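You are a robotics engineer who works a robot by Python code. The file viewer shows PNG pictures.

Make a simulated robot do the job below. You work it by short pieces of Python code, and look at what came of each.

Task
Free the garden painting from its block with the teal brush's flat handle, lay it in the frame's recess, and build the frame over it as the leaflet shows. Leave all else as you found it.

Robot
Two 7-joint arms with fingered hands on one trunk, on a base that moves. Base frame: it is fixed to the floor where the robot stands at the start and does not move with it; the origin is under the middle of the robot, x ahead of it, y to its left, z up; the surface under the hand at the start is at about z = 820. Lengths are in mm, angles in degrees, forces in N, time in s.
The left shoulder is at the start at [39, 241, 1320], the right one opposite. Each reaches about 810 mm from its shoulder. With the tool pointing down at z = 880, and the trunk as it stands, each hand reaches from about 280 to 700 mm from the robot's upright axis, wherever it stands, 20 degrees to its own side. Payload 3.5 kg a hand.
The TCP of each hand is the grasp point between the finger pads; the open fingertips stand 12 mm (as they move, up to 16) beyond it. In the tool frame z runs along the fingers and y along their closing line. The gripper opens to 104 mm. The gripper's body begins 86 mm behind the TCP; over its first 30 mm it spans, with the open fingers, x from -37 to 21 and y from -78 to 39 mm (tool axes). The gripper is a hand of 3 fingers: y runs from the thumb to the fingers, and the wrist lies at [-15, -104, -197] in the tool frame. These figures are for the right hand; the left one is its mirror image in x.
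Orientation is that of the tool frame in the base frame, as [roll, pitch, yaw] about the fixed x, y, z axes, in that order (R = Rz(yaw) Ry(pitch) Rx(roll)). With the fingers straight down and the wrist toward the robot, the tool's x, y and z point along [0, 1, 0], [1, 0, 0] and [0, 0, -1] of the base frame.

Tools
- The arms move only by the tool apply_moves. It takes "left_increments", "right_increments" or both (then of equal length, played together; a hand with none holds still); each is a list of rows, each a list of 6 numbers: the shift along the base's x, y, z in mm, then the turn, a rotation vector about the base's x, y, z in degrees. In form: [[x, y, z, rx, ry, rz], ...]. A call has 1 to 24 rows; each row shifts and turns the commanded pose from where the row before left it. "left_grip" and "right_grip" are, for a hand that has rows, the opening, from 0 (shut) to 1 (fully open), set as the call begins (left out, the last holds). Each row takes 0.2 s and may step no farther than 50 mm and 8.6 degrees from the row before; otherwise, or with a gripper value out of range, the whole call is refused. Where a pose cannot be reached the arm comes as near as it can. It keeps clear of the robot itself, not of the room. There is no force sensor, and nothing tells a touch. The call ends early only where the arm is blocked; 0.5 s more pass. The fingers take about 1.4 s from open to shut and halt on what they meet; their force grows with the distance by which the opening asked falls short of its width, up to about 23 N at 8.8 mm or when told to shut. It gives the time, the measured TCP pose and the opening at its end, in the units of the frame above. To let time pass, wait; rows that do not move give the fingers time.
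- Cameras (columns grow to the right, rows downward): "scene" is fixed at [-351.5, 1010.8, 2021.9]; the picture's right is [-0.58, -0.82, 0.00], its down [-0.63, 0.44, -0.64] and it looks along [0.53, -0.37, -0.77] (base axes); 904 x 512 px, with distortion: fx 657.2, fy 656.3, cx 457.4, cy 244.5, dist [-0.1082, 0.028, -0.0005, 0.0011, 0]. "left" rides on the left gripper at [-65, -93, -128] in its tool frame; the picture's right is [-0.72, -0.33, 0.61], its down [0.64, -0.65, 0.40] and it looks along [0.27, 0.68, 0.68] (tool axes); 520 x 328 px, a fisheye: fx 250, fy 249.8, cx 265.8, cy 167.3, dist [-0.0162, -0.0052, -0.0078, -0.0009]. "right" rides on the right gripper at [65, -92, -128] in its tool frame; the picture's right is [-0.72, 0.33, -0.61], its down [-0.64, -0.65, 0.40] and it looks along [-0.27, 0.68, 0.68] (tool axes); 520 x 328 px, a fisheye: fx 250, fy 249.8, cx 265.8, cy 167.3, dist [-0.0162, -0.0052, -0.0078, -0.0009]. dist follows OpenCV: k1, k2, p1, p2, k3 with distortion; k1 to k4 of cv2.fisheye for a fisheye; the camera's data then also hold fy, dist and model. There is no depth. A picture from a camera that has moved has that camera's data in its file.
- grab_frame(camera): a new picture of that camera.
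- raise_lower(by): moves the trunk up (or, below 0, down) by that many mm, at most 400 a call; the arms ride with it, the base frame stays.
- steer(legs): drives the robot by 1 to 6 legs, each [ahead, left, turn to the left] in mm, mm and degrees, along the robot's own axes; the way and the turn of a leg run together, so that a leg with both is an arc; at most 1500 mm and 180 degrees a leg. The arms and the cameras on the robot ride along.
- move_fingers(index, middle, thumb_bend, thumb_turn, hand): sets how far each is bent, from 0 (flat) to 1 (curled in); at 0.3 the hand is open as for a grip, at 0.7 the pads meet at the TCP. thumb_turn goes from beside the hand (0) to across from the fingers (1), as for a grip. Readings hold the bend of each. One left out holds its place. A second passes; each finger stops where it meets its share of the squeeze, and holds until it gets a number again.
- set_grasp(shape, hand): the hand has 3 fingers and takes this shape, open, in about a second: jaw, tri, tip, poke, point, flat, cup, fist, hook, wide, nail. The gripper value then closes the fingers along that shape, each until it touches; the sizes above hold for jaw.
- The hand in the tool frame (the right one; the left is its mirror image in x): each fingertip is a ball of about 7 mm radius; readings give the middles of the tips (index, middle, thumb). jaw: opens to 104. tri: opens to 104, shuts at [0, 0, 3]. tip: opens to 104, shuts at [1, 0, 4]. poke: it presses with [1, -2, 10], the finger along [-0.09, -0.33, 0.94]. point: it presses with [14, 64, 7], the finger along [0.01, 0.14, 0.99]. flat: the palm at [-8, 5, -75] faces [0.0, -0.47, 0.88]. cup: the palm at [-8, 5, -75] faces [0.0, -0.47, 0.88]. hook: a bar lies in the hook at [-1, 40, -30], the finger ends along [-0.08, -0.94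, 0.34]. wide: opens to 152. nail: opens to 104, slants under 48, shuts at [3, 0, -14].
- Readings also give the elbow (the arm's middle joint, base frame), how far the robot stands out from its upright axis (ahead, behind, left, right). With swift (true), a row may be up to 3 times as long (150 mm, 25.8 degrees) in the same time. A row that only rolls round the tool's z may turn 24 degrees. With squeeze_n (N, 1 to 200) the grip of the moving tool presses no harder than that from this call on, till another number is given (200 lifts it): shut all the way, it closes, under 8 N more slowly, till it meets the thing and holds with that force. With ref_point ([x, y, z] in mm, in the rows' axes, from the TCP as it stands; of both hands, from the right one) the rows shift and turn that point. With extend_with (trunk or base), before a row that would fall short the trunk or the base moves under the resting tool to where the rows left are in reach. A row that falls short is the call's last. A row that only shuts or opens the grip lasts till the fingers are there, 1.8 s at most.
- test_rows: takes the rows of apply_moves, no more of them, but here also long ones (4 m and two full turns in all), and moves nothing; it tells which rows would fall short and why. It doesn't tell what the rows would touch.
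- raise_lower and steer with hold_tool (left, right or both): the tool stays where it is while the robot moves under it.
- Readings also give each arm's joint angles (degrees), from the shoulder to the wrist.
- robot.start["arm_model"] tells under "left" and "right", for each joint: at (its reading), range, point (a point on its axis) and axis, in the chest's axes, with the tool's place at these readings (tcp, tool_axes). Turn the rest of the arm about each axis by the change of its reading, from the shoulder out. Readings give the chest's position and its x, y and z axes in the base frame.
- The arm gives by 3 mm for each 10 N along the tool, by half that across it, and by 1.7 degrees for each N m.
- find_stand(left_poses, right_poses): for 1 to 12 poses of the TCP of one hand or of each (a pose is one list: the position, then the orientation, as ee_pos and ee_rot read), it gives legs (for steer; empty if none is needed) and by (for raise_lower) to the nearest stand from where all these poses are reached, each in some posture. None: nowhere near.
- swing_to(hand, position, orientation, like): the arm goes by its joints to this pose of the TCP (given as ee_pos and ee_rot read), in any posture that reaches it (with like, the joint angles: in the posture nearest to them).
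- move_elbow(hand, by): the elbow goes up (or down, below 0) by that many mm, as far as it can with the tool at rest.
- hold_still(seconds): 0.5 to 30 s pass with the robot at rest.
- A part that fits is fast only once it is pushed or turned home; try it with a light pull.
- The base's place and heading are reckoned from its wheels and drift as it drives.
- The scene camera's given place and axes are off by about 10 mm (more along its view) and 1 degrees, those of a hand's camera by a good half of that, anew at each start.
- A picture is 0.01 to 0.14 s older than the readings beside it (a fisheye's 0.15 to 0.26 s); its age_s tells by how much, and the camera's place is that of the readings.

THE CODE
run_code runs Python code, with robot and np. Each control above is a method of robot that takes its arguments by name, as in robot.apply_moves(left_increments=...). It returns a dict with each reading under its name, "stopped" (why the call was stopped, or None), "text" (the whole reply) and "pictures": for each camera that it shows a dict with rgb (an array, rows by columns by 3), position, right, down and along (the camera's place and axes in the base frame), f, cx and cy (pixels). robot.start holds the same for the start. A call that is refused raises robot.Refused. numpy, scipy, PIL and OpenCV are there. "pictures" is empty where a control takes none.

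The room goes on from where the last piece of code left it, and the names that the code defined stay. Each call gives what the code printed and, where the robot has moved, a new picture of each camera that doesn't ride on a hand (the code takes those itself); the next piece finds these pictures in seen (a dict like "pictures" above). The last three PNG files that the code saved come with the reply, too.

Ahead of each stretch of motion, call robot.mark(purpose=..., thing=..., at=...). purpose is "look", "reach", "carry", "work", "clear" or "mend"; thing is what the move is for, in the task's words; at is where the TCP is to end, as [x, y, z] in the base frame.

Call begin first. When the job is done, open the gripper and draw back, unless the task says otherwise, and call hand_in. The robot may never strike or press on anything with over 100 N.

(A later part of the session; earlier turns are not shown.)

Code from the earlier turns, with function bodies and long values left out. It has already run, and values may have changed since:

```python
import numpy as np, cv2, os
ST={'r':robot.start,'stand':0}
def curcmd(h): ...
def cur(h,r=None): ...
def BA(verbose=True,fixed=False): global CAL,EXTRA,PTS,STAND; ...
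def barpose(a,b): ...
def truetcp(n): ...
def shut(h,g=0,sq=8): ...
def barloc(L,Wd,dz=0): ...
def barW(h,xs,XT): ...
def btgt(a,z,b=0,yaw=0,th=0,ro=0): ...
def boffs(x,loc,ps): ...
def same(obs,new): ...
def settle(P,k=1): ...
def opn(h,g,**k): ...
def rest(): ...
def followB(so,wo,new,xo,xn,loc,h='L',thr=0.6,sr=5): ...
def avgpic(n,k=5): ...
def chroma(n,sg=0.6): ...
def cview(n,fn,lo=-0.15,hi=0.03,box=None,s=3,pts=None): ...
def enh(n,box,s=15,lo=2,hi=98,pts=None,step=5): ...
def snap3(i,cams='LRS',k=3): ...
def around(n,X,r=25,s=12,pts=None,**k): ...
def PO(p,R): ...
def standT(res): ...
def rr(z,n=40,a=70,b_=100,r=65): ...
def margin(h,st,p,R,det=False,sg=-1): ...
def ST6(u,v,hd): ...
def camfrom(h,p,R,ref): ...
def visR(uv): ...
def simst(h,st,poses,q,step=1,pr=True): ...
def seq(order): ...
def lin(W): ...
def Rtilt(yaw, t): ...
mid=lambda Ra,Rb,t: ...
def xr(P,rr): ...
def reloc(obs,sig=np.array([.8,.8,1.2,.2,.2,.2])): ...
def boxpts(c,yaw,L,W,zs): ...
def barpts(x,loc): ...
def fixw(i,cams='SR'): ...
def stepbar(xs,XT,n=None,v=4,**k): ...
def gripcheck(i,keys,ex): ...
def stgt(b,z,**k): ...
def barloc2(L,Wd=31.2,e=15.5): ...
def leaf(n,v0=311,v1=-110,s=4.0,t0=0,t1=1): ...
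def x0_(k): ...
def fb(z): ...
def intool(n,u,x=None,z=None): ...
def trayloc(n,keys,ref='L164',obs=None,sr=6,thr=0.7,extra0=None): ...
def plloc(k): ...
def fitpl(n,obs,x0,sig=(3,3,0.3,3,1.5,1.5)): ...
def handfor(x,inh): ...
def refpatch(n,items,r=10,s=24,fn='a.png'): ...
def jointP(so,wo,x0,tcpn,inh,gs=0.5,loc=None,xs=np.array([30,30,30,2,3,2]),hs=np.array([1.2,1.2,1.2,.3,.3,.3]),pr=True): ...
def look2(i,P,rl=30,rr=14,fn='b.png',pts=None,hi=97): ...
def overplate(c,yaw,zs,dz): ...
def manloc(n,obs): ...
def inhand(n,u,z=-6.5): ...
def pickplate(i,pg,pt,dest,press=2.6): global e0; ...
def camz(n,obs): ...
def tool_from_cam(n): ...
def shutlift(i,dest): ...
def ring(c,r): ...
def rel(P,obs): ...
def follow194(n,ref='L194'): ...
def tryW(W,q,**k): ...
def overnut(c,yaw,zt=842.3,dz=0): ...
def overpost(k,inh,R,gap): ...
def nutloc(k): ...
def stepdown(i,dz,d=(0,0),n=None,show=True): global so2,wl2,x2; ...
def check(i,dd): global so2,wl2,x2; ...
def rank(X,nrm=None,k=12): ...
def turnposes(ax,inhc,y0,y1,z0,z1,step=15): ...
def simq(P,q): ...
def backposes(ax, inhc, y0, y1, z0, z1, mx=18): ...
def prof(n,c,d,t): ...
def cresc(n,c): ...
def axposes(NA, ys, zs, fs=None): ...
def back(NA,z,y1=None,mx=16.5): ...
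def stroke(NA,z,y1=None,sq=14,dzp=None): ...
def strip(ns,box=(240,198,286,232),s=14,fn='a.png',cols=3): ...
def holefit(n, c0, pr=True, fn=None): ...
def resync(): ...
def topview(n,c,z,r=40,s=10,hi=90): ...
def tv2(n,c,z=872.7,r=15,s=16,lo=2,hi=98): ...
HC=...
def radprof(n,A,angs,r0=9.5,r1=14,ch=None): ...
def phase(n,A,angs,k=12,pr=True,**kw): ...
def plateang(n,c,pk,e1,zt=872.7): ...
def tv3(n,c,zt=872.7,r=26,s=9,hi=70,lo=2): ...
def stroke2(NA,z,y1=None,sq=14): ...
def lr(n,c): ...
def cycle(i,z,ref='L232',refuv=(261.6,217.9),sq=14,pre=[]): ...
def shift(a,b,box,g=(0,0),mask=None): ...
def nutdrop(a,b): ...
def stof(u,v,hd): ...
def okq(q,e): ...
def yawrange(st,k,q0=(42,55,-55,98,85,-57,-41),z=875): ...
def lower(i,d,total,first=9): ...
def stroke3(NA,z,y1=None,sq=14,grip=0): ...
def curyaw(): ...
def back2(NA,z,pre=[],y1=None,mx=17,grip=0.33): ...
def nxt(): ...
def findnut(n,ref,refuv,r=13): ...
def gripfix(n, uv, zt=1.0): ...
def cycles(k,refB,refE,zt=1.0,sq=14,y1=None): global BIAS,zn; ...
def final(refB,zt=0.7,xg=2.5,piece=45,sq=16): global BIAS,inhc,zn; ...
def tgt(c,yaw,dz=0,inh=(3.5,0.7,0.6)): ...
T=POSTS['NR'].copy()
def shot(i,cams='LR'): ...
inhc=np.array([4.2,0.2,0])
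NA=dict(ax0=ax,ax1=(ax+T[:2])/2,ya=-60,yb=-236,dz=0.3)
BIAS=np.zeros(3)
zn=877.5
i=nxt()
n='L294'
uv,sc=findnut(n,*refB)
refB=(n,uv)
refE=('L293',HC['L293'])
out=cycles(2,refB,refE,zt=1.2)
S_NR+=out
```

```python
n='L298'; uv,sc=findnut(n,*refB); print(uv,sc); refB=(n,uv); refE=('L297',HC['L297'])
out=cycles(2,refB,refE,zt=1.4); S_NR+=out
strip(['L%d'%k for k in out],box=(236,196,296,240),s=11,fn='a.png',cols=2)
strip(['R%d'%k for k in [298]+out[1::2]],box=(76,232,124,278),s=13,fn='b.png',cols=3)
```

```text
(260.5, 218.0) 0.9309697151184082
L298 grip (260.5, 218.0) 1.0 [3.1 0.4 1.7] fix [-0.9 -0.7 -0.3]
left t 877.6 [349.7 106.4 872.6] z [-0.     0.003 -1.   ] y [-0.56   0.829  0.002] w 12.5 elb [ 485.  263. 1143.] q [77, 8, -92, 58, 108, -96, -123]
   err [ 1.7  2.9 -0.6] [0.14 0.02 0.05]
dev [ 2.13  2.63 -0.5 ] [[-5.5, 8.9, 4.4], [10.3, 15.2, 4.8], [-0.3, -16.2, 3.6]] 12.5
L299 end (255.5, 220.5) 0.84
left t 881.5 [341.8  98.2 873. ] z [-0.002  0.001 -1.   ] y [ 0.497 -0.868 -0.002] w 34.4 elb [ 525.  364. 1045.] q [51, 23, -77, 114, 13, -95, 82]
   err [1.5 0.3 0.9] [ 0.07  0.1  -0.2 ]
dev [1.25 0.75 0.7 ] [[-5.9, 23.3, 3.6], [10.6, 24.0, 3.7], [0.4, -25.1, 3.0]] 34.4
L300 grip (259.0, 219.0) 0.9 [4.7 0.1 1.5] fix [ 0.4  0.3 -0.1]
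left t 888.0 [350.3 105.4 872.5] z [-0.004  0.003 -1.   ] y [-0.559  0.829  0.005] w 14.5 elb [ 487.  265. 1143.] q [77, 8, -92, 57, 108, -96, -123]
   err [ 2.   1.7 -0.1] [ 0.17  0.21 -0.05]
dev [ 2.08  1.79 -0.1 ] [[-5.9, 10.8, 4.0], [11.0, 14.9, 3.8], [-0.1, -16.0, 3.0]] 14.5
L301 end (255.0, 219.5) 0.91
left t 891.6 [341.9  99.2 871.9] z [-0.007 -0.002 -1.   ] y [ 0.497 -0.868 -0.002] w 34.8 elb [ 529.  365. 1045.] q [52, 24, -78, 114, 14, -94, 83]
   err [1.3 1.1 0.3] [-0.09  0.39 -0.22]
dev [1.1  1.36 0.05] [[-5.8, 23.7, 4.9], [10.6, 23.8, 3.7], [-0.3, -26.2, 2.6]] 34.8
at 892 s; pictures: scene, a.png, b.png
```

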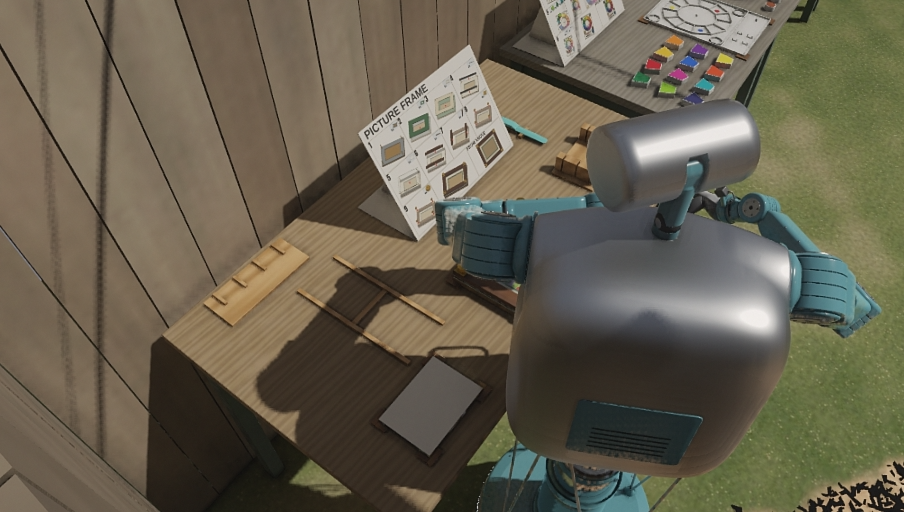

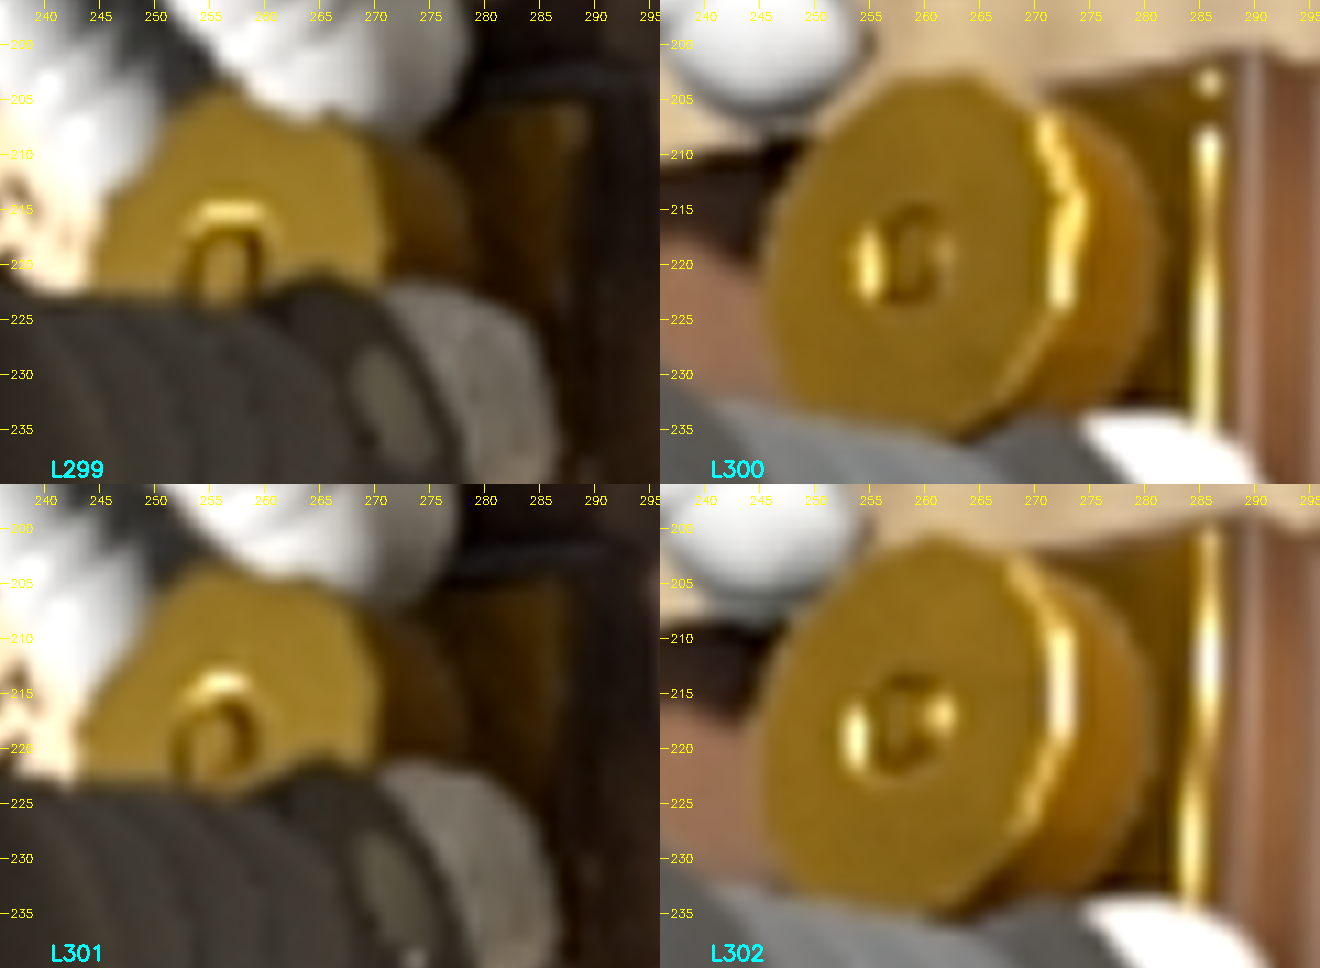

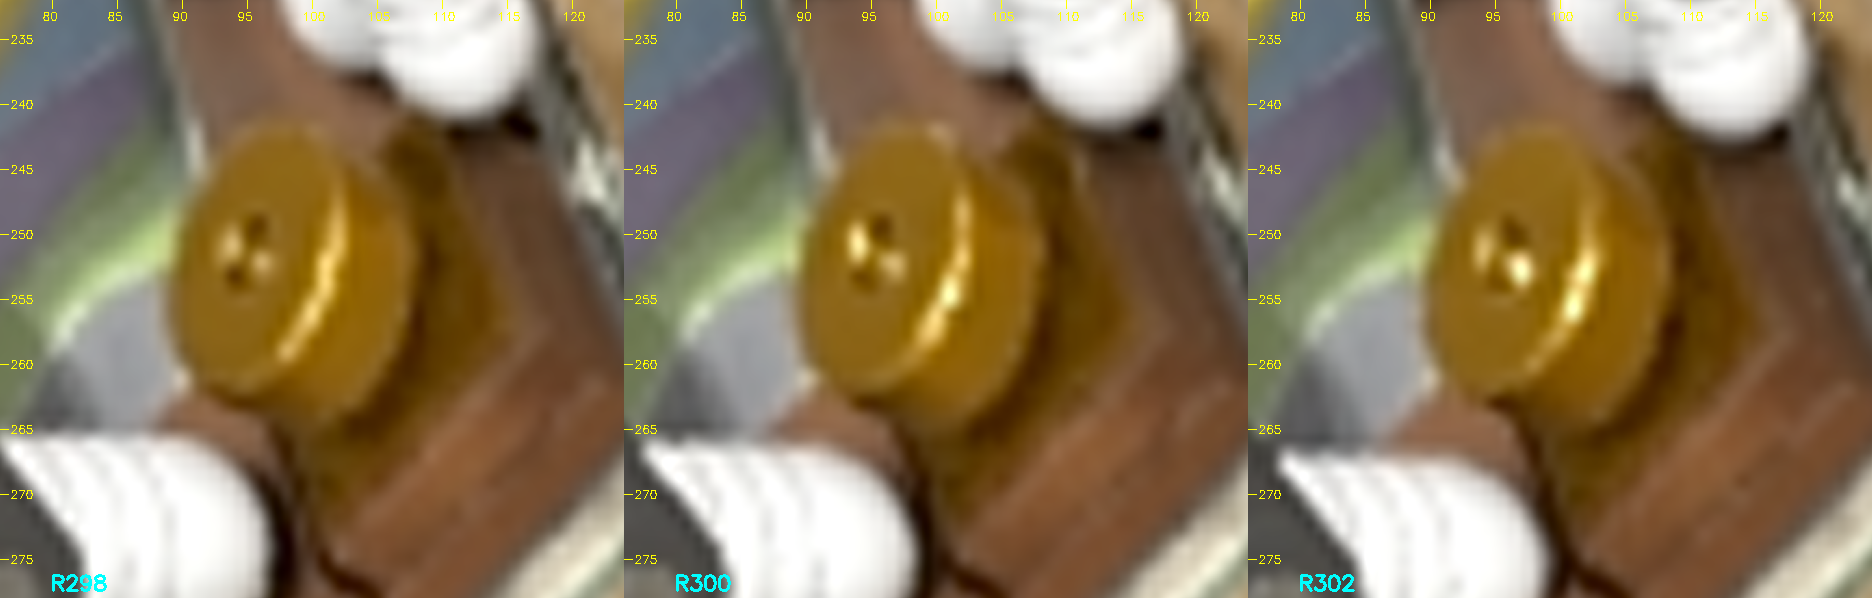

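```python
n='L302'; uv,sc=findnut(n,*refB); print(uv,sc); refB=(n,uv)
NA['ax1']=NA['ax1']-[1.4,1.2]; NA['dz']=1.6
out=final(refB,zt=1.0); S_NR+=out
strip(['L%d'%k for k in out],box=(236,196,296,240),s=11,fn='a.png',cols=2)
strip(['R%d'%k for k in out],box=(76,232,124,278),s=13,fn='b.png',cols=2)
```

```text
(258.25, 218.0) 0.8126733899116516
L302 grip (258.25, 218.0) 1.0 [ 4.2  0.3 -0.2] fix [ 0.1 -0.1  1.2]
left t 893.9 [342.5 101.4 872.6] z [ 0.003 -0.004 -1.   ] y [-0.266 -0.964  0.003] w 16.5 elb [ 582.  394. 1094.] q [61, 37, -84, 114, 34, -58, 43]
   err [ 0.8  0.5 -0.4] [-0.26 -0.2  -0.42]
    -105 [[-6.0, 12.7, 3.7], [10.7, 13.2, 4.0], [-1.7, -17.6, 3.1]] 16.5
left t 895.5 [343.1 103.4 873. ] z [-0.005 -0.006 -1.   ] y [-0.868 -0.496  0.007] w 15.6 elb [ 594.  369. 1142.] q [73, 36, -93, 99, 88, -43, -31]
   err [ 0.4  1.  -0.4] [-0.32  0.3  -0.24]
    -150 [[-5.9, 13.1, 3.5], [11.1, 14.2, 4.0], [-1.2, -16.4, 2.8]] 15.6
left t 897.2 [345.5 103.5 871.9] z [-0.006  0.003 -1.   ] y [-0.965  0.263  0.007] w 15.9 elb [ 547.  310. 1136.] q [74, 23, -89, 75, 111, -73, -87]
   err [ 1.2  1.  -1.7] [ 0.16  0.36 -0.25]
    -195 [[-5.9, 13.1, 3.5], [12.0, 14.4, 3.9], [-0.2, -15.8, 3.0]] 15.9
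left t 898.5 [347.1 103.6 873.2] z [-0.005 -0.002 -1.   ] y [-0.562  0.827  0.001] w 15.9 elb [ 481.  263. 1147.] q [77, 8, -93, 57, 109, -96, -123]
   err [ 1.6  2.2 -0.7] [-0.11  0.28  0.2 ]
    -236 [[-5.9, 13.1, 3.5], [11.8, 14.9, 4.1], [0.2, -16.0, 2.3]] 15.9
at 898 s; pictures: scene, a.png, b.png
```

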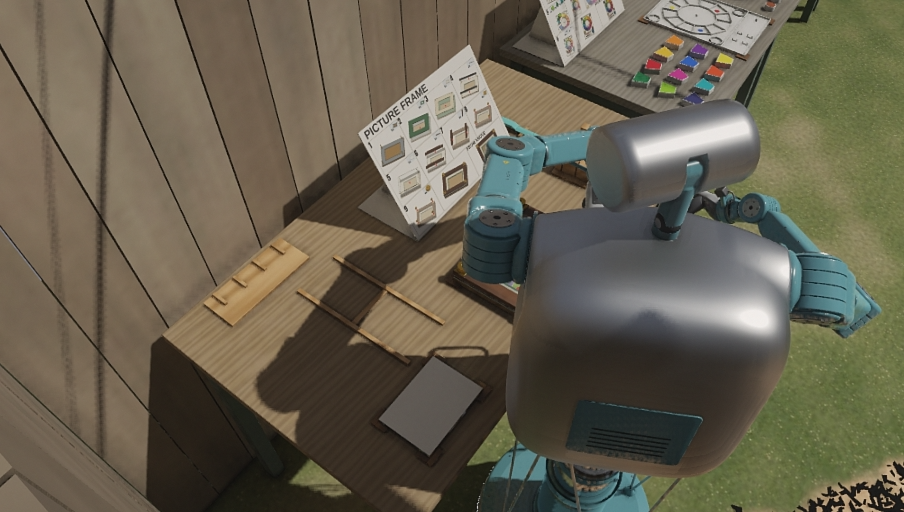

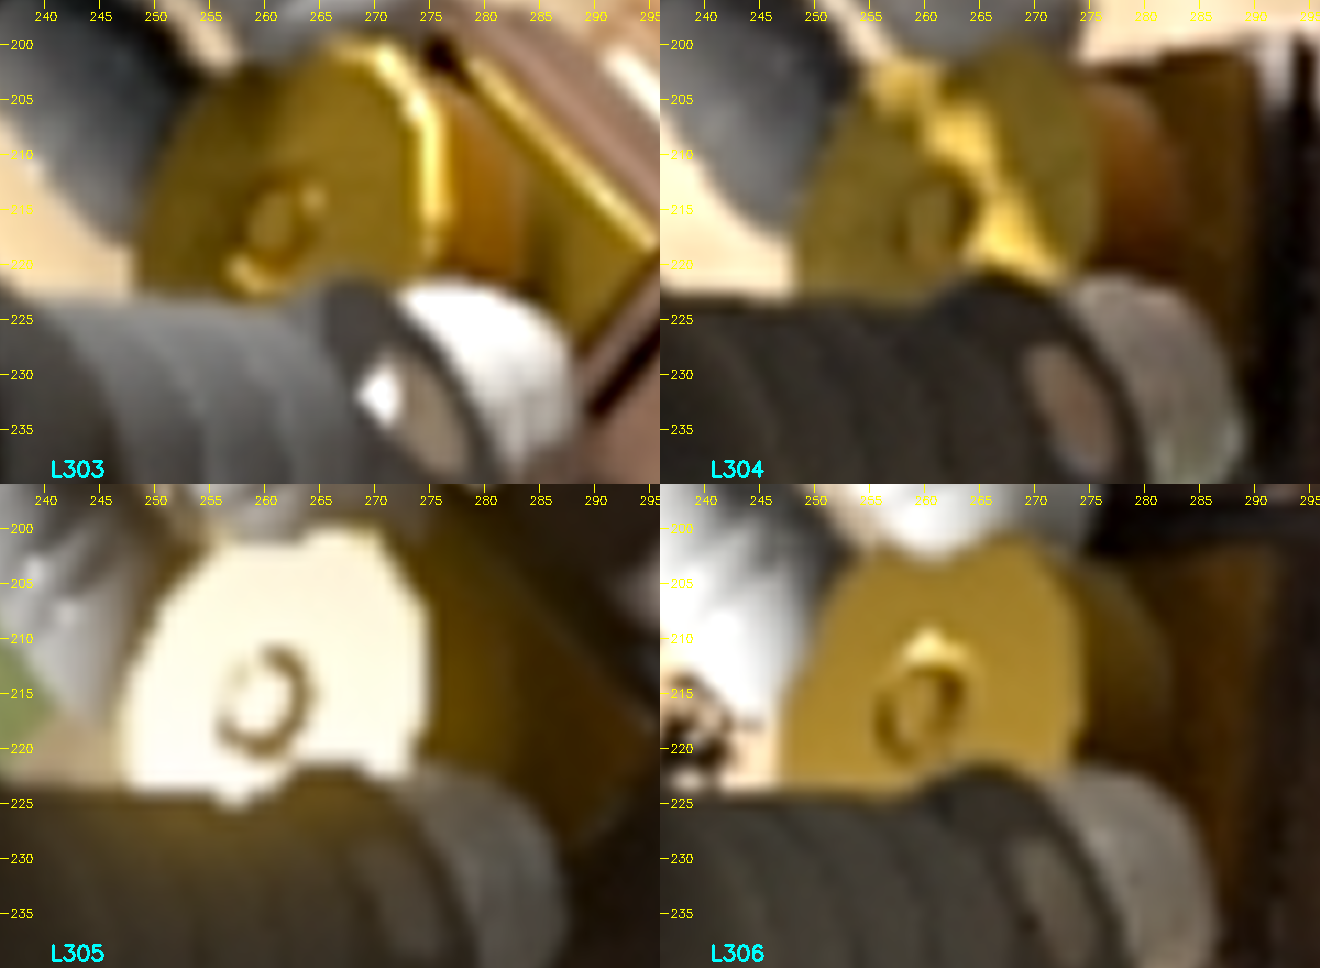

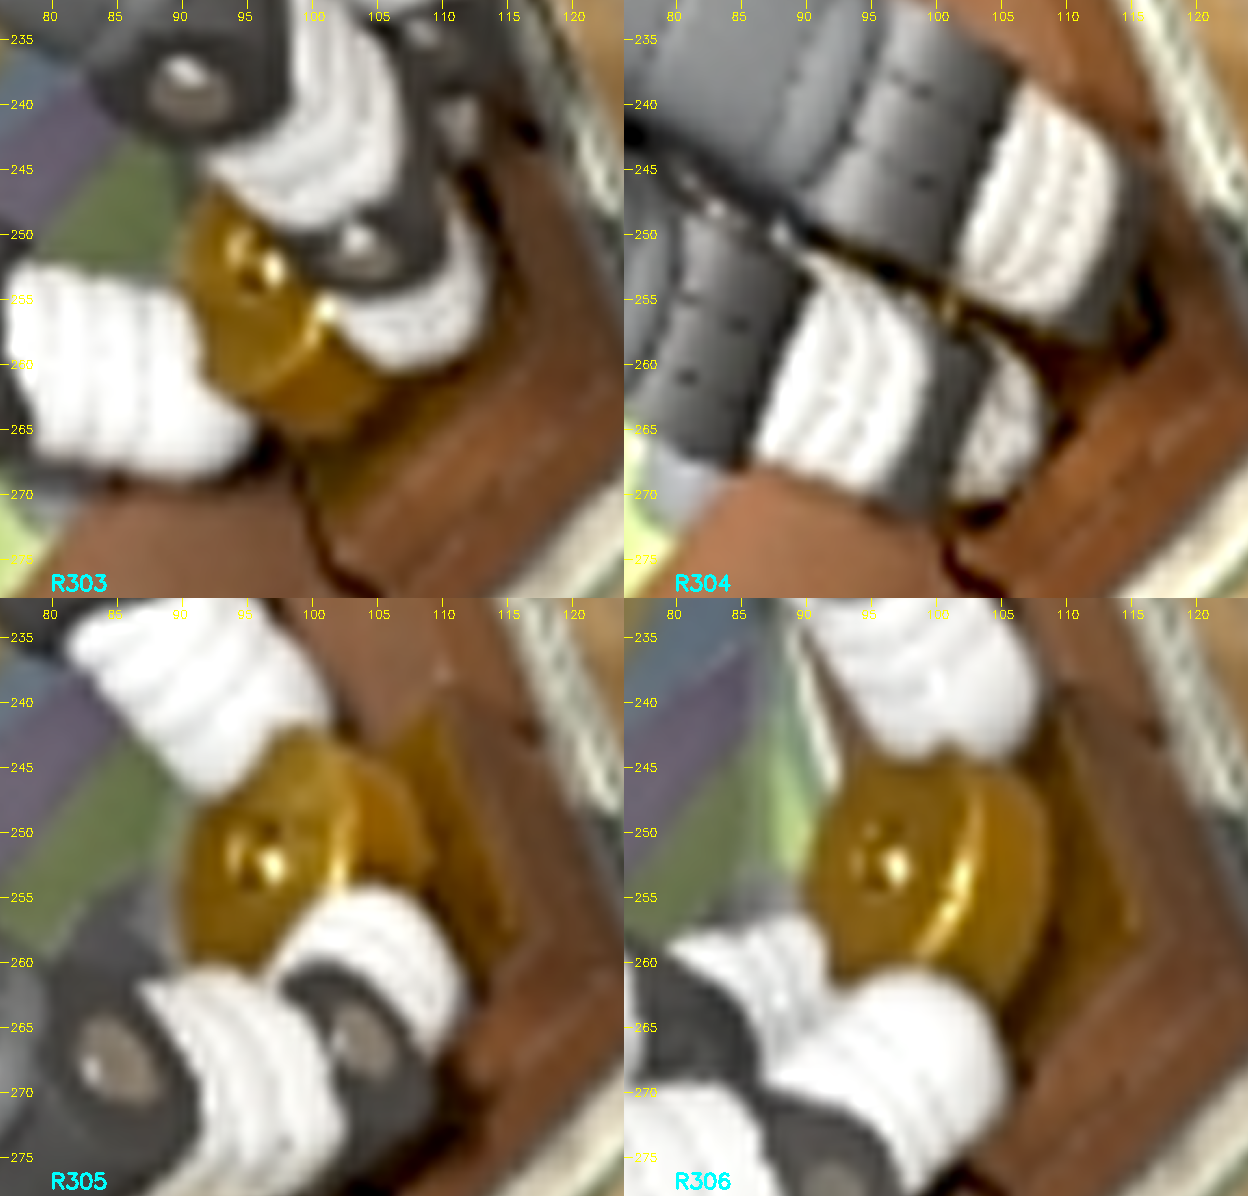

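```python
old=inhc.copy(); inhc=np.array([2.5,0.2,0])
back2(NA,zn,pre=[np.array([0,0,1.0])]); i=nxt(); shot(i); S_NR.append(i)
n='L%d'%i; uv,sc=findnut(n,*refB); print(uv,sc,gripfix(n,uv,1.0))
strip([n,'L302'],box=(236,196,296,240),s=14,fn='a.png',cols=2)
```

```text
left t 901.7 [343.  100.  872.5] z [-0.001  0.003 -1.   ] y [ 0.501 -0.865 -0.003] w 34.5 elb [ 525.  368. 1049.] q [52, 24, -78, 114, 14, -95, 83]
   err [0.9 1.1 0.2] [0.16 0.08 0.07]
dev [1.09 0.8  0.51] [[-6.1, 25.6, 3.6], [11.2, 23.9, 4.1], [-0.4, -24.9, 2.9]] 34.5
(260.75, 217.25) 0.8848380446434021 (array([0.39029548, 0.28634451, 0.40118916]), array([2.98190419, 0.14481998, 0.6       ]))
at 902 s; pictures: scene, a.png
```

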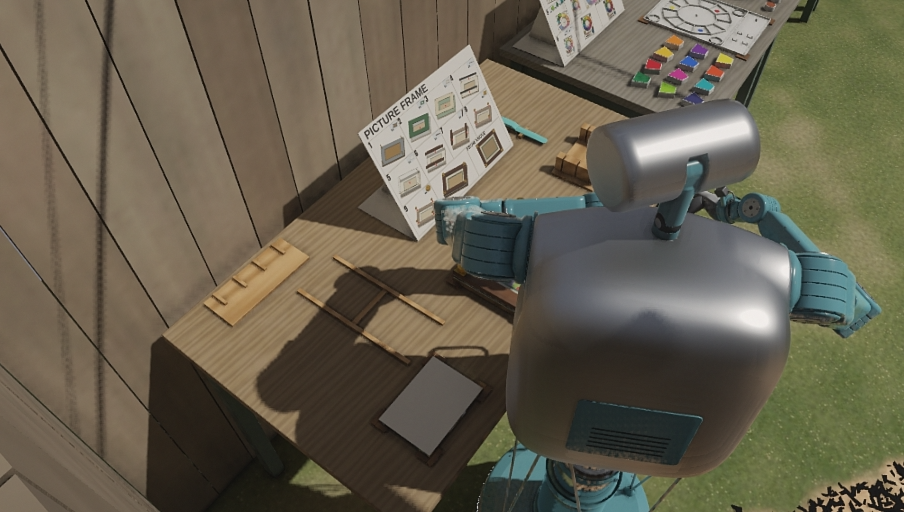

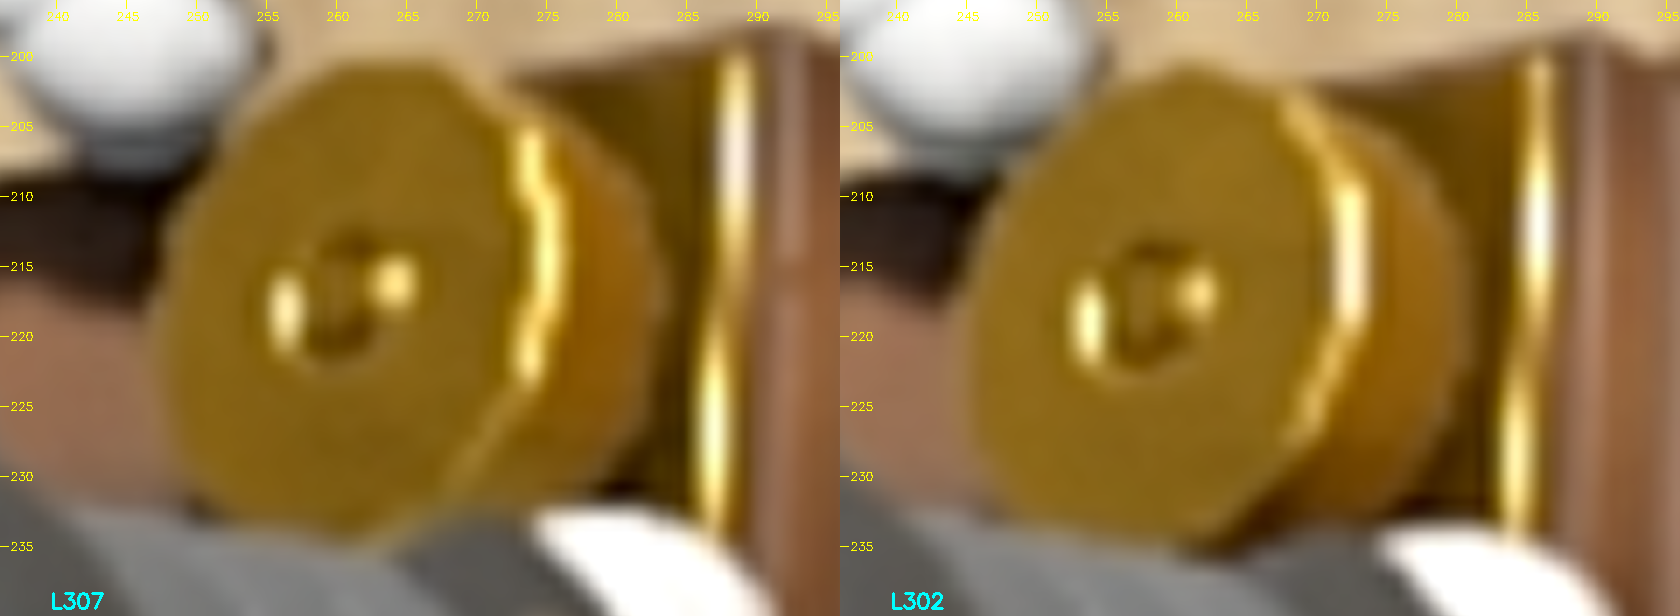

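```python
refB=(n,uv)
out=final(refB,zt=1.0); S_NR+=out
strip(['L%d'%k for k in out],box=(236,196,296,240),s=11,fn='a.png',cols=2)
strip(['R%d'%k for k in out],box=(76,232,124,278),s=13,fn='b.png',cols=2)
```

```text
L307 grip (260.75, 217.25) 1.0 [3.  0.1 0.6] fix [0.4 0.3 0.4]
left t 904.6 [342.2 101.9 872.3] z [-0.002 -0.001 -1.   ] y [-0.264 -0.965  0.002] w 17.8 elb [ 585.  393. 1098.] q [61, 37, -84, 114, 34, -58, 43]
   err [ 0.2  0.9 -0.7] [-0.07  0.12 -0.3 ]
    -105 [[-7.2, 13.3, 3.7], [10.9, 13.4, 2.8], [-1.3, -18.3, 2.1]] 17.8
left t 906.2 [343.3 103.6 871.4] z [-0.003 -0.002 -1.   ] y [-0.867 -0.499  0.004] w 17.7 elb [ 591.  367. 1142.] q [74, 36, -94, 99, 88, -42, -30]
   err [ 0.4  1.1 -1.8] [-0.11  0.19 -0.09]
    -150 [[-7.2, 13.3, 3.7], [11.1, 14.0, 3.1], [-1.0, -17.3, 2.0]] 17.7
left t 908.0 [345.2 104.  871.1] z [-0.005  0.007 -1.   ] y [-0.966  0.26   0.007] w 17.8 elb [ 545.  310. 1134.] q [74, 23, -89, 75, 111, -72, -87]
   err [ 0.6  1.3 -2.5] [ 0.4   0.29 -0.09]
    -195 [[-7.2, 13.3, 3.7], [11.1, 13.6, 4.2], [0.5, -16.8, 2.3]] 17.8
left t 909.3 [347.6 102.7 870.9] z [-0.002  0.    -1.   ] y [-0.563  0.827  0.001] w 17.8 elb [ 483.  261. 1145.] q [78, 8, -94, 56, 109, -95, -123]
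   err [ 1.9  1.1 -2.9] [0.   0.13 0.24]
    -236 [[-7.2, 13.3, 3.7], [11.1, 13.6, 4.2], [-2.2, -16.8, 2.0]] 17.8
at 909 s; pictures: scene, a.png, b.png
```

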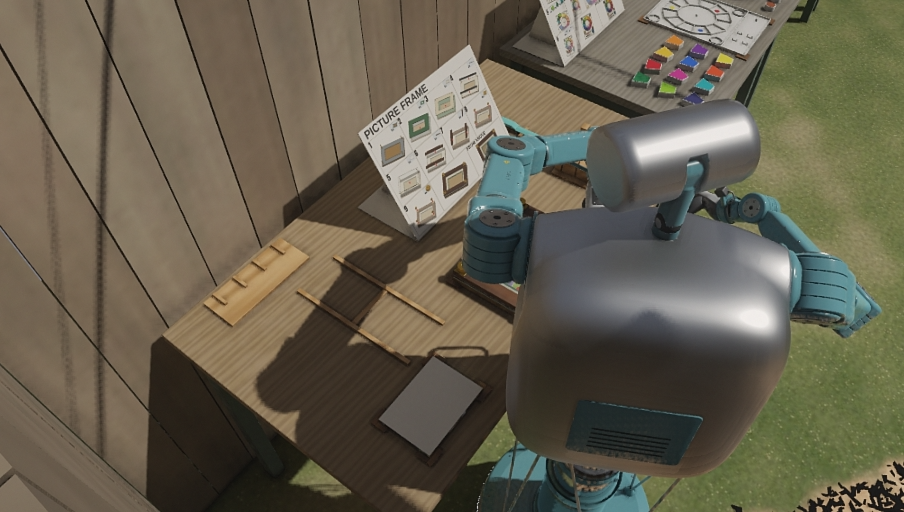

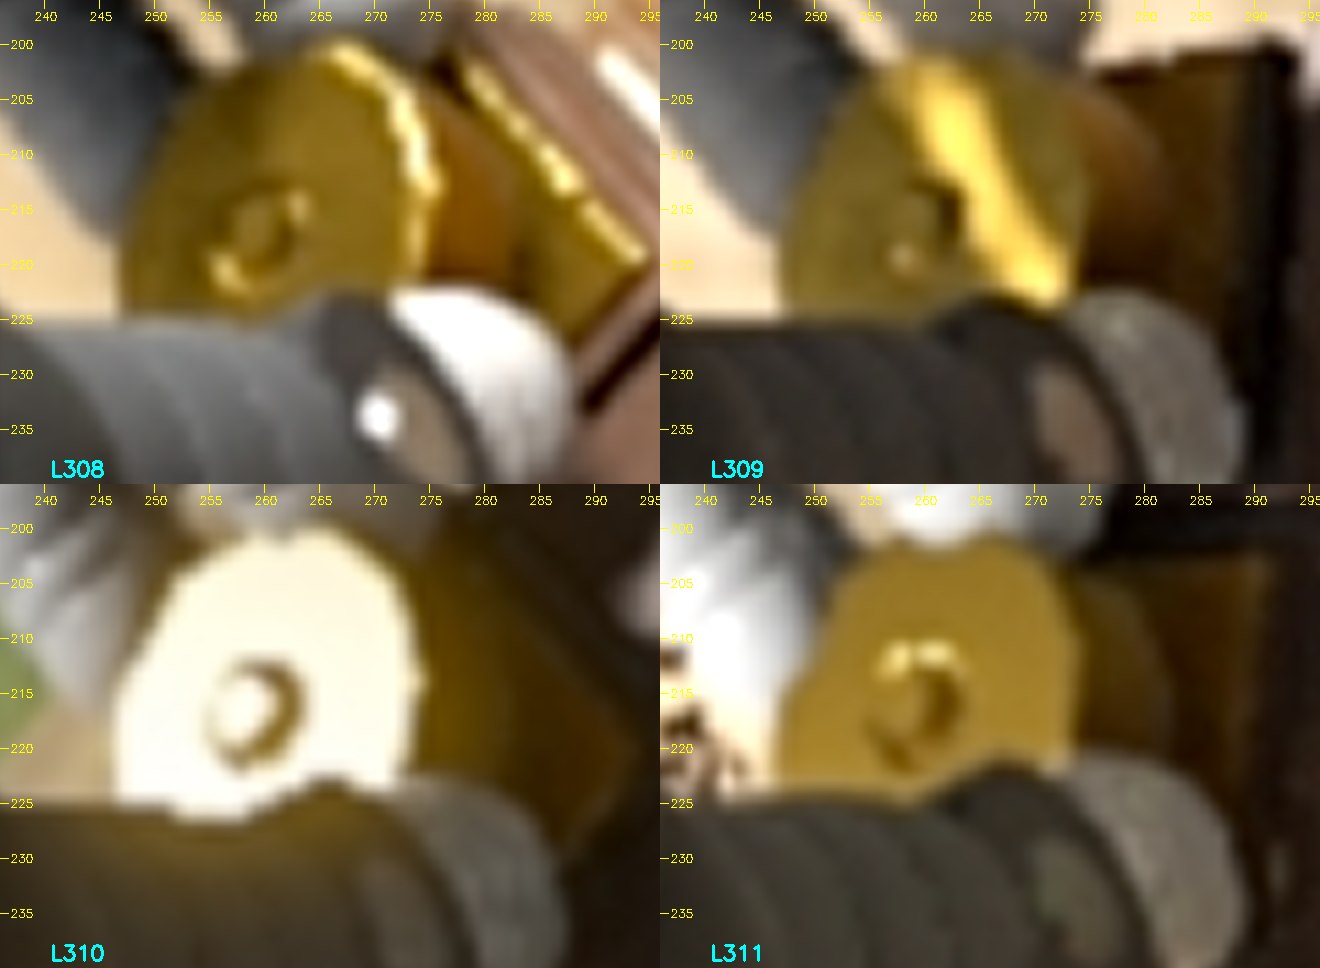

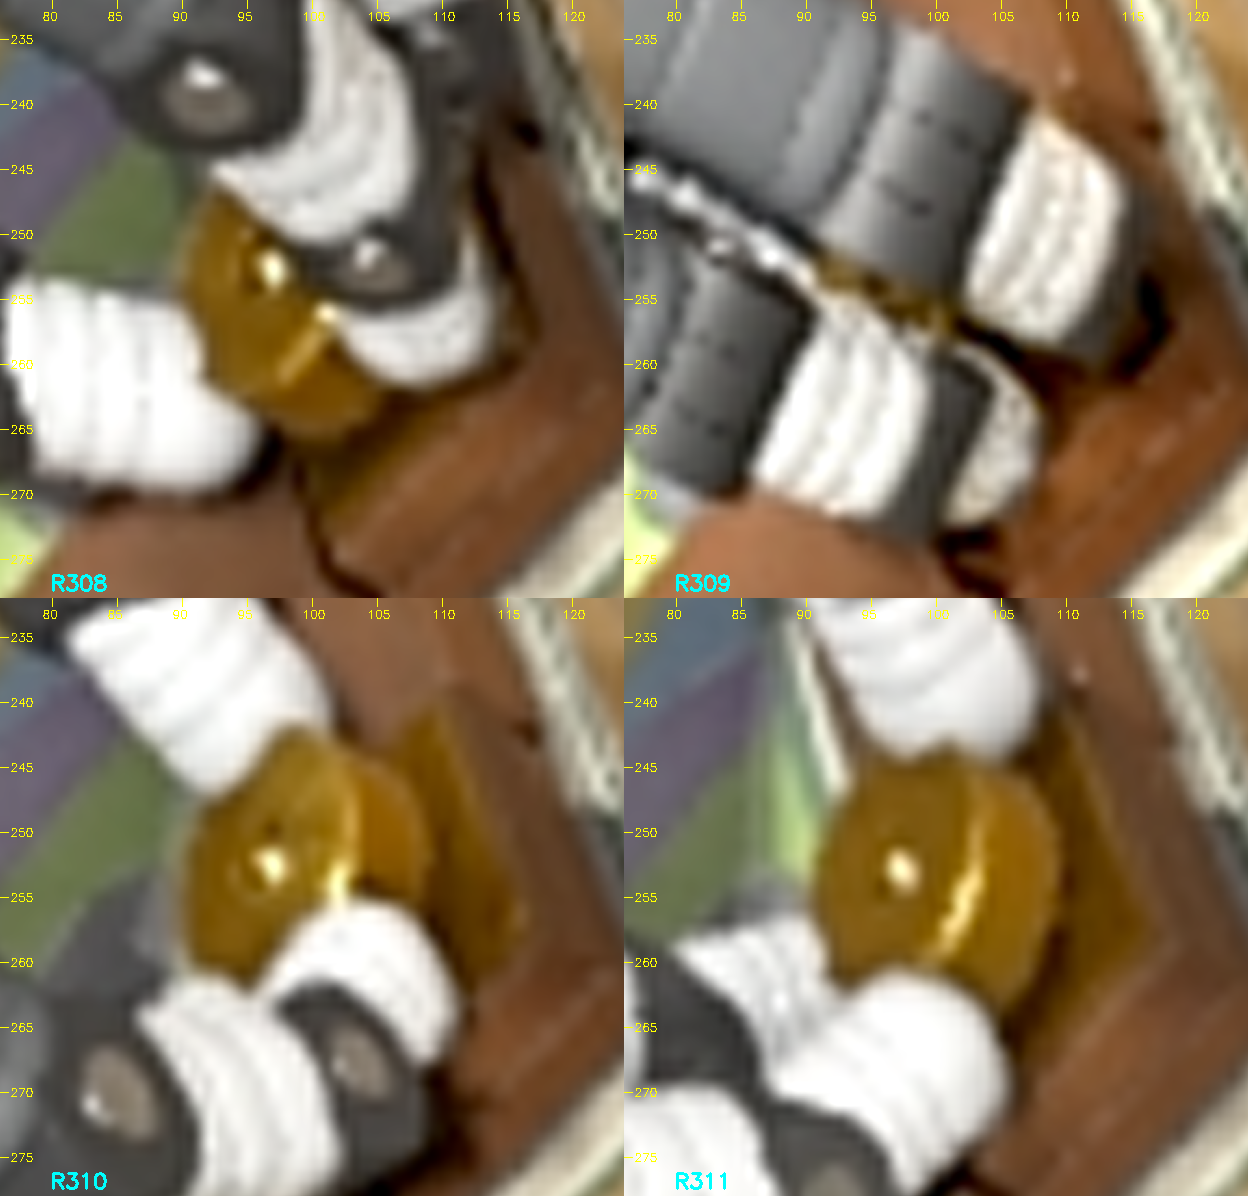

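```python
back2(NA,zn,pre=[np.array([0,0,-1.0])],y1=-146); i=nxt(); shot(i); S_NR.append(i)
n='L%d'%i; print(cur('left')[0],curcmd('left')[0])
look2(i,T+[0,0,-1],30,26,pts=np.array([T,T+[0,0,-1.5]]+list(ring(T+[0,0,-1.5],11.6))))
```

```text
left t 912.2 [344.9 102.7 871.7] z [ 0.001 -0.001 -1.   ] y [-0.829 -0.56  -0.   ] w 33.7 elb [ 596.  371. 1147.] q [75, 37, -96, 100, 84, -40, -23]
   err [ 2.   0.3 -1.2] [-0.05 -0.06  0.04]
dev [ 2.11  0.72 -1.6 ] [[-6.0, 24.1, 5.0], [10.9, 23.4, 4.3], [-0.5, -25.8, 3.5]] 33.7
[344.9377139  103.13727797 871.38025548] [342.82893973 102.42158149 872.97677455]
at 913 s; pictures: scene, b.png
```

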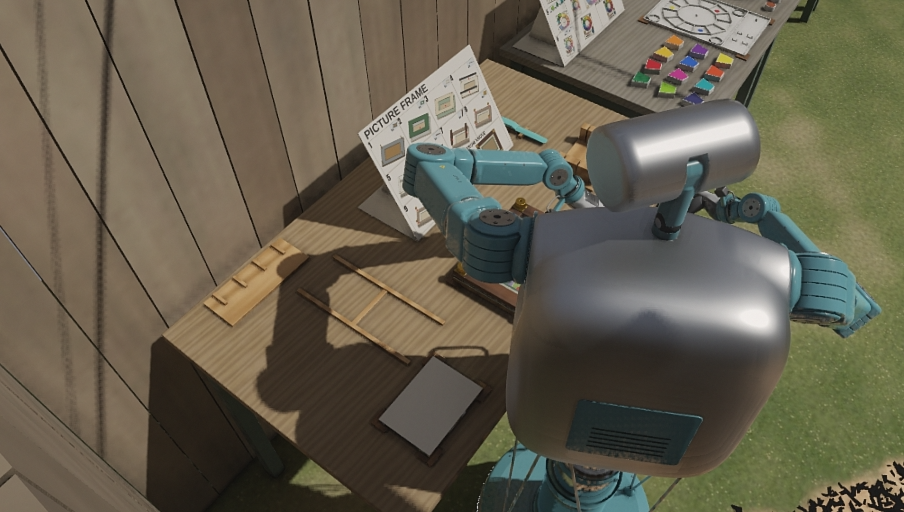

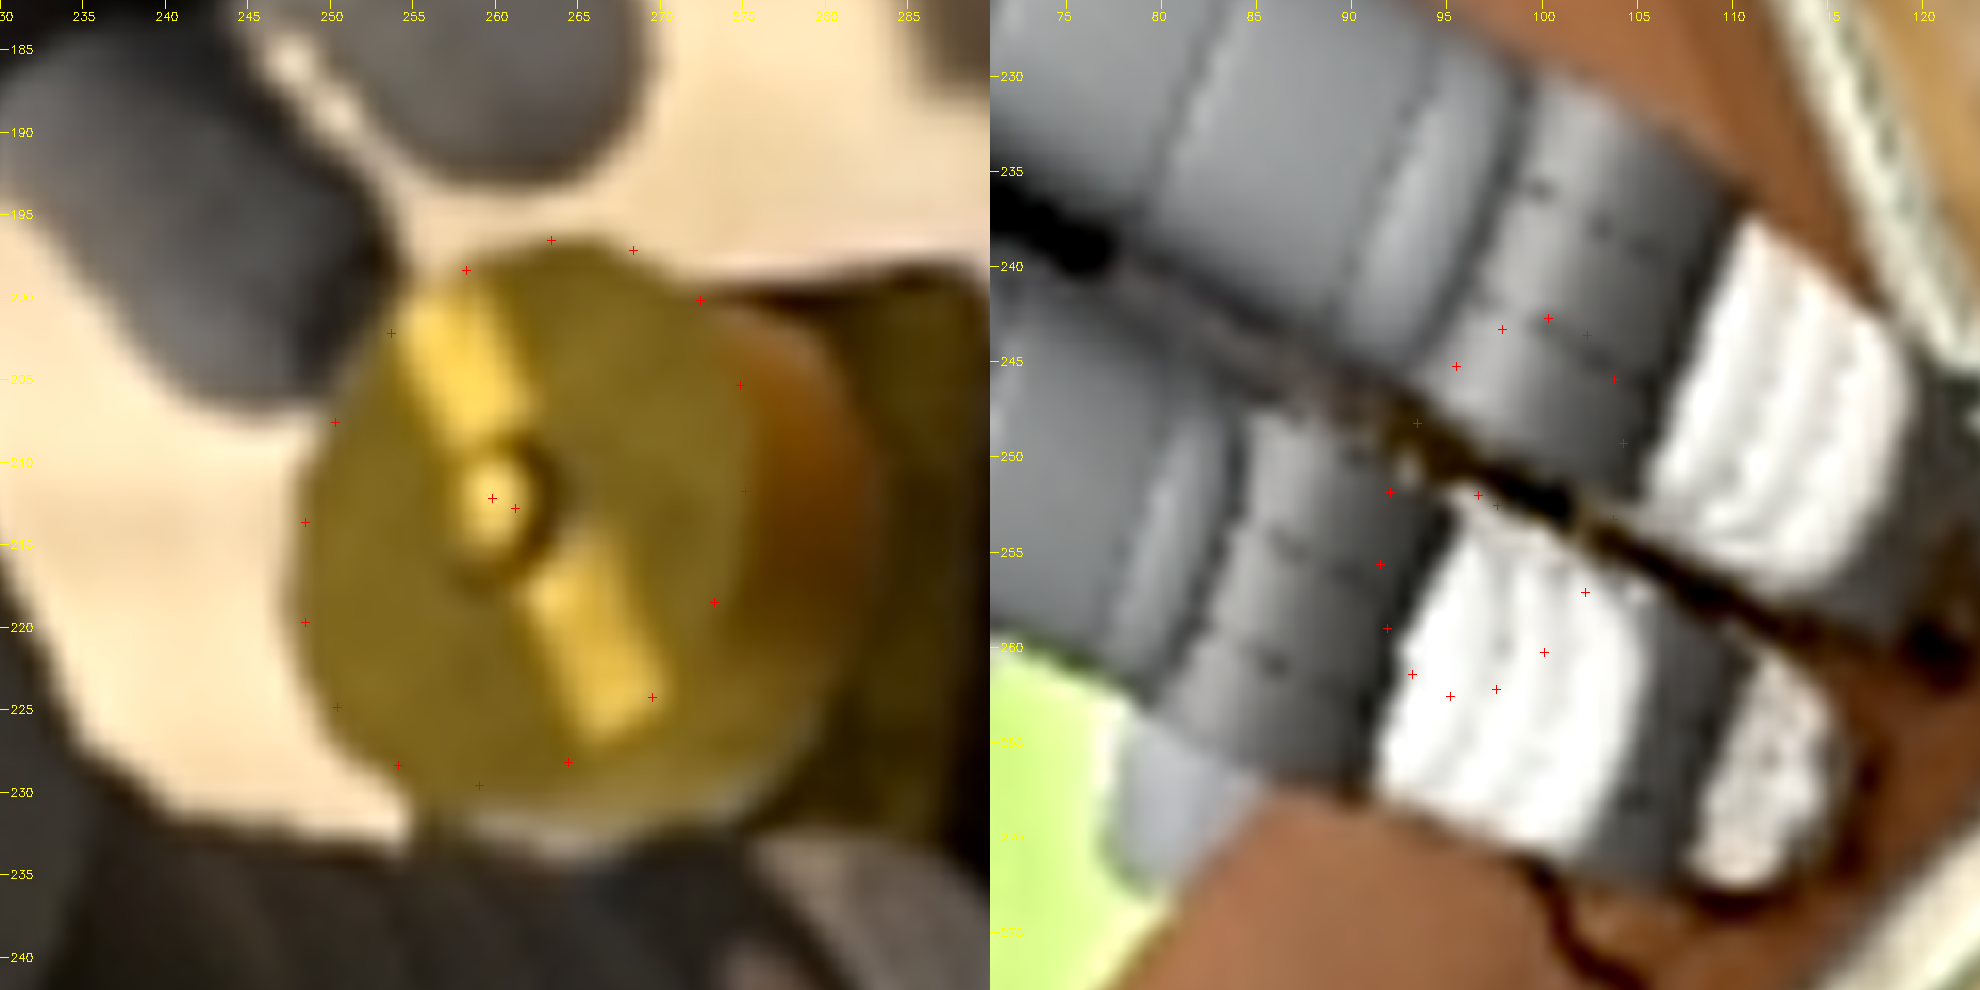

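```python
h=inhand(n,(261.3,212.8),0.0); R=cur('left')[1]; dv=R@(h-[2.5,0.2,0.8]); print(h,dv)
BIAS=BIAS-dv*[0.7,0.7,1]
g=0; out=[]
for y in (-176,-206,-236):
    zn=stroke3(NA,zn,y1=y,sq=16,grip=g); g=None
    r=ST['r']; i=nxt(); snap3(i,'LR',k=4); EXTRA['L%d'%i]=EXTRA['L284']; EXTRA['R%d'%i]=EXTRA['R284']; out.append(i)
    print('   ',y,r['left_fingertips'],r['left_grip_width'])
    if r['left_grip_width']<12.5 or r['left_fingertips'][2][1]>-12.5 or r['left_fingertips'][2][0]<-3.5: print('GIVES'); break
strip(['L%d'%k for k in [310,311]+out],box=(236,196,296,240),s=11,fn='a.png',cols=3)
strip(['R%d'%k for k in [310,311]+out],box=(76,232,124,278),s=13,fn='b.png',cols=3)
```

```text
[1.15438673 2.77648834 0.        ] [-2.88846176 -0.32799315  0.79885944]
left t 914.3 [344.6 103.2 871.5] z [-0.001 -0.001 -1.   ] y [-0.998 -0.068  0.001] w 17.5 elb [ 571.  337. 1140.] q [74, 29, -91, 85, 107, -58, -68]
   err [ 2.7  0.6 -2.5] [-0.06  0.03 -0.09]
    -176 [[-5.3, 14.7, 2.8], [10.7, 13.8, 4.9], [-3.2, -16.1, 3.0]] 17.5
left t 915.6 [345.3 102.8 871.8] z [ 0.001 -0.002 -1.   ] y [-0.899  0.438 -0.001] w 16.6 elb [ 532.  294. 1144.] q [76, 18, -92, 70, 113, -78, -97]
   err [ 2.4  0.6 -2.3] [-0.09 -0.04  0.04]
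    -206 [[-5.9, 15.6, 3.2], [10.7, 13.2, 2.4], [-5.0, -15.1, 3.4]] 16.6
GIVES
at 916 s; pictures: scene, a.png, b.png
```

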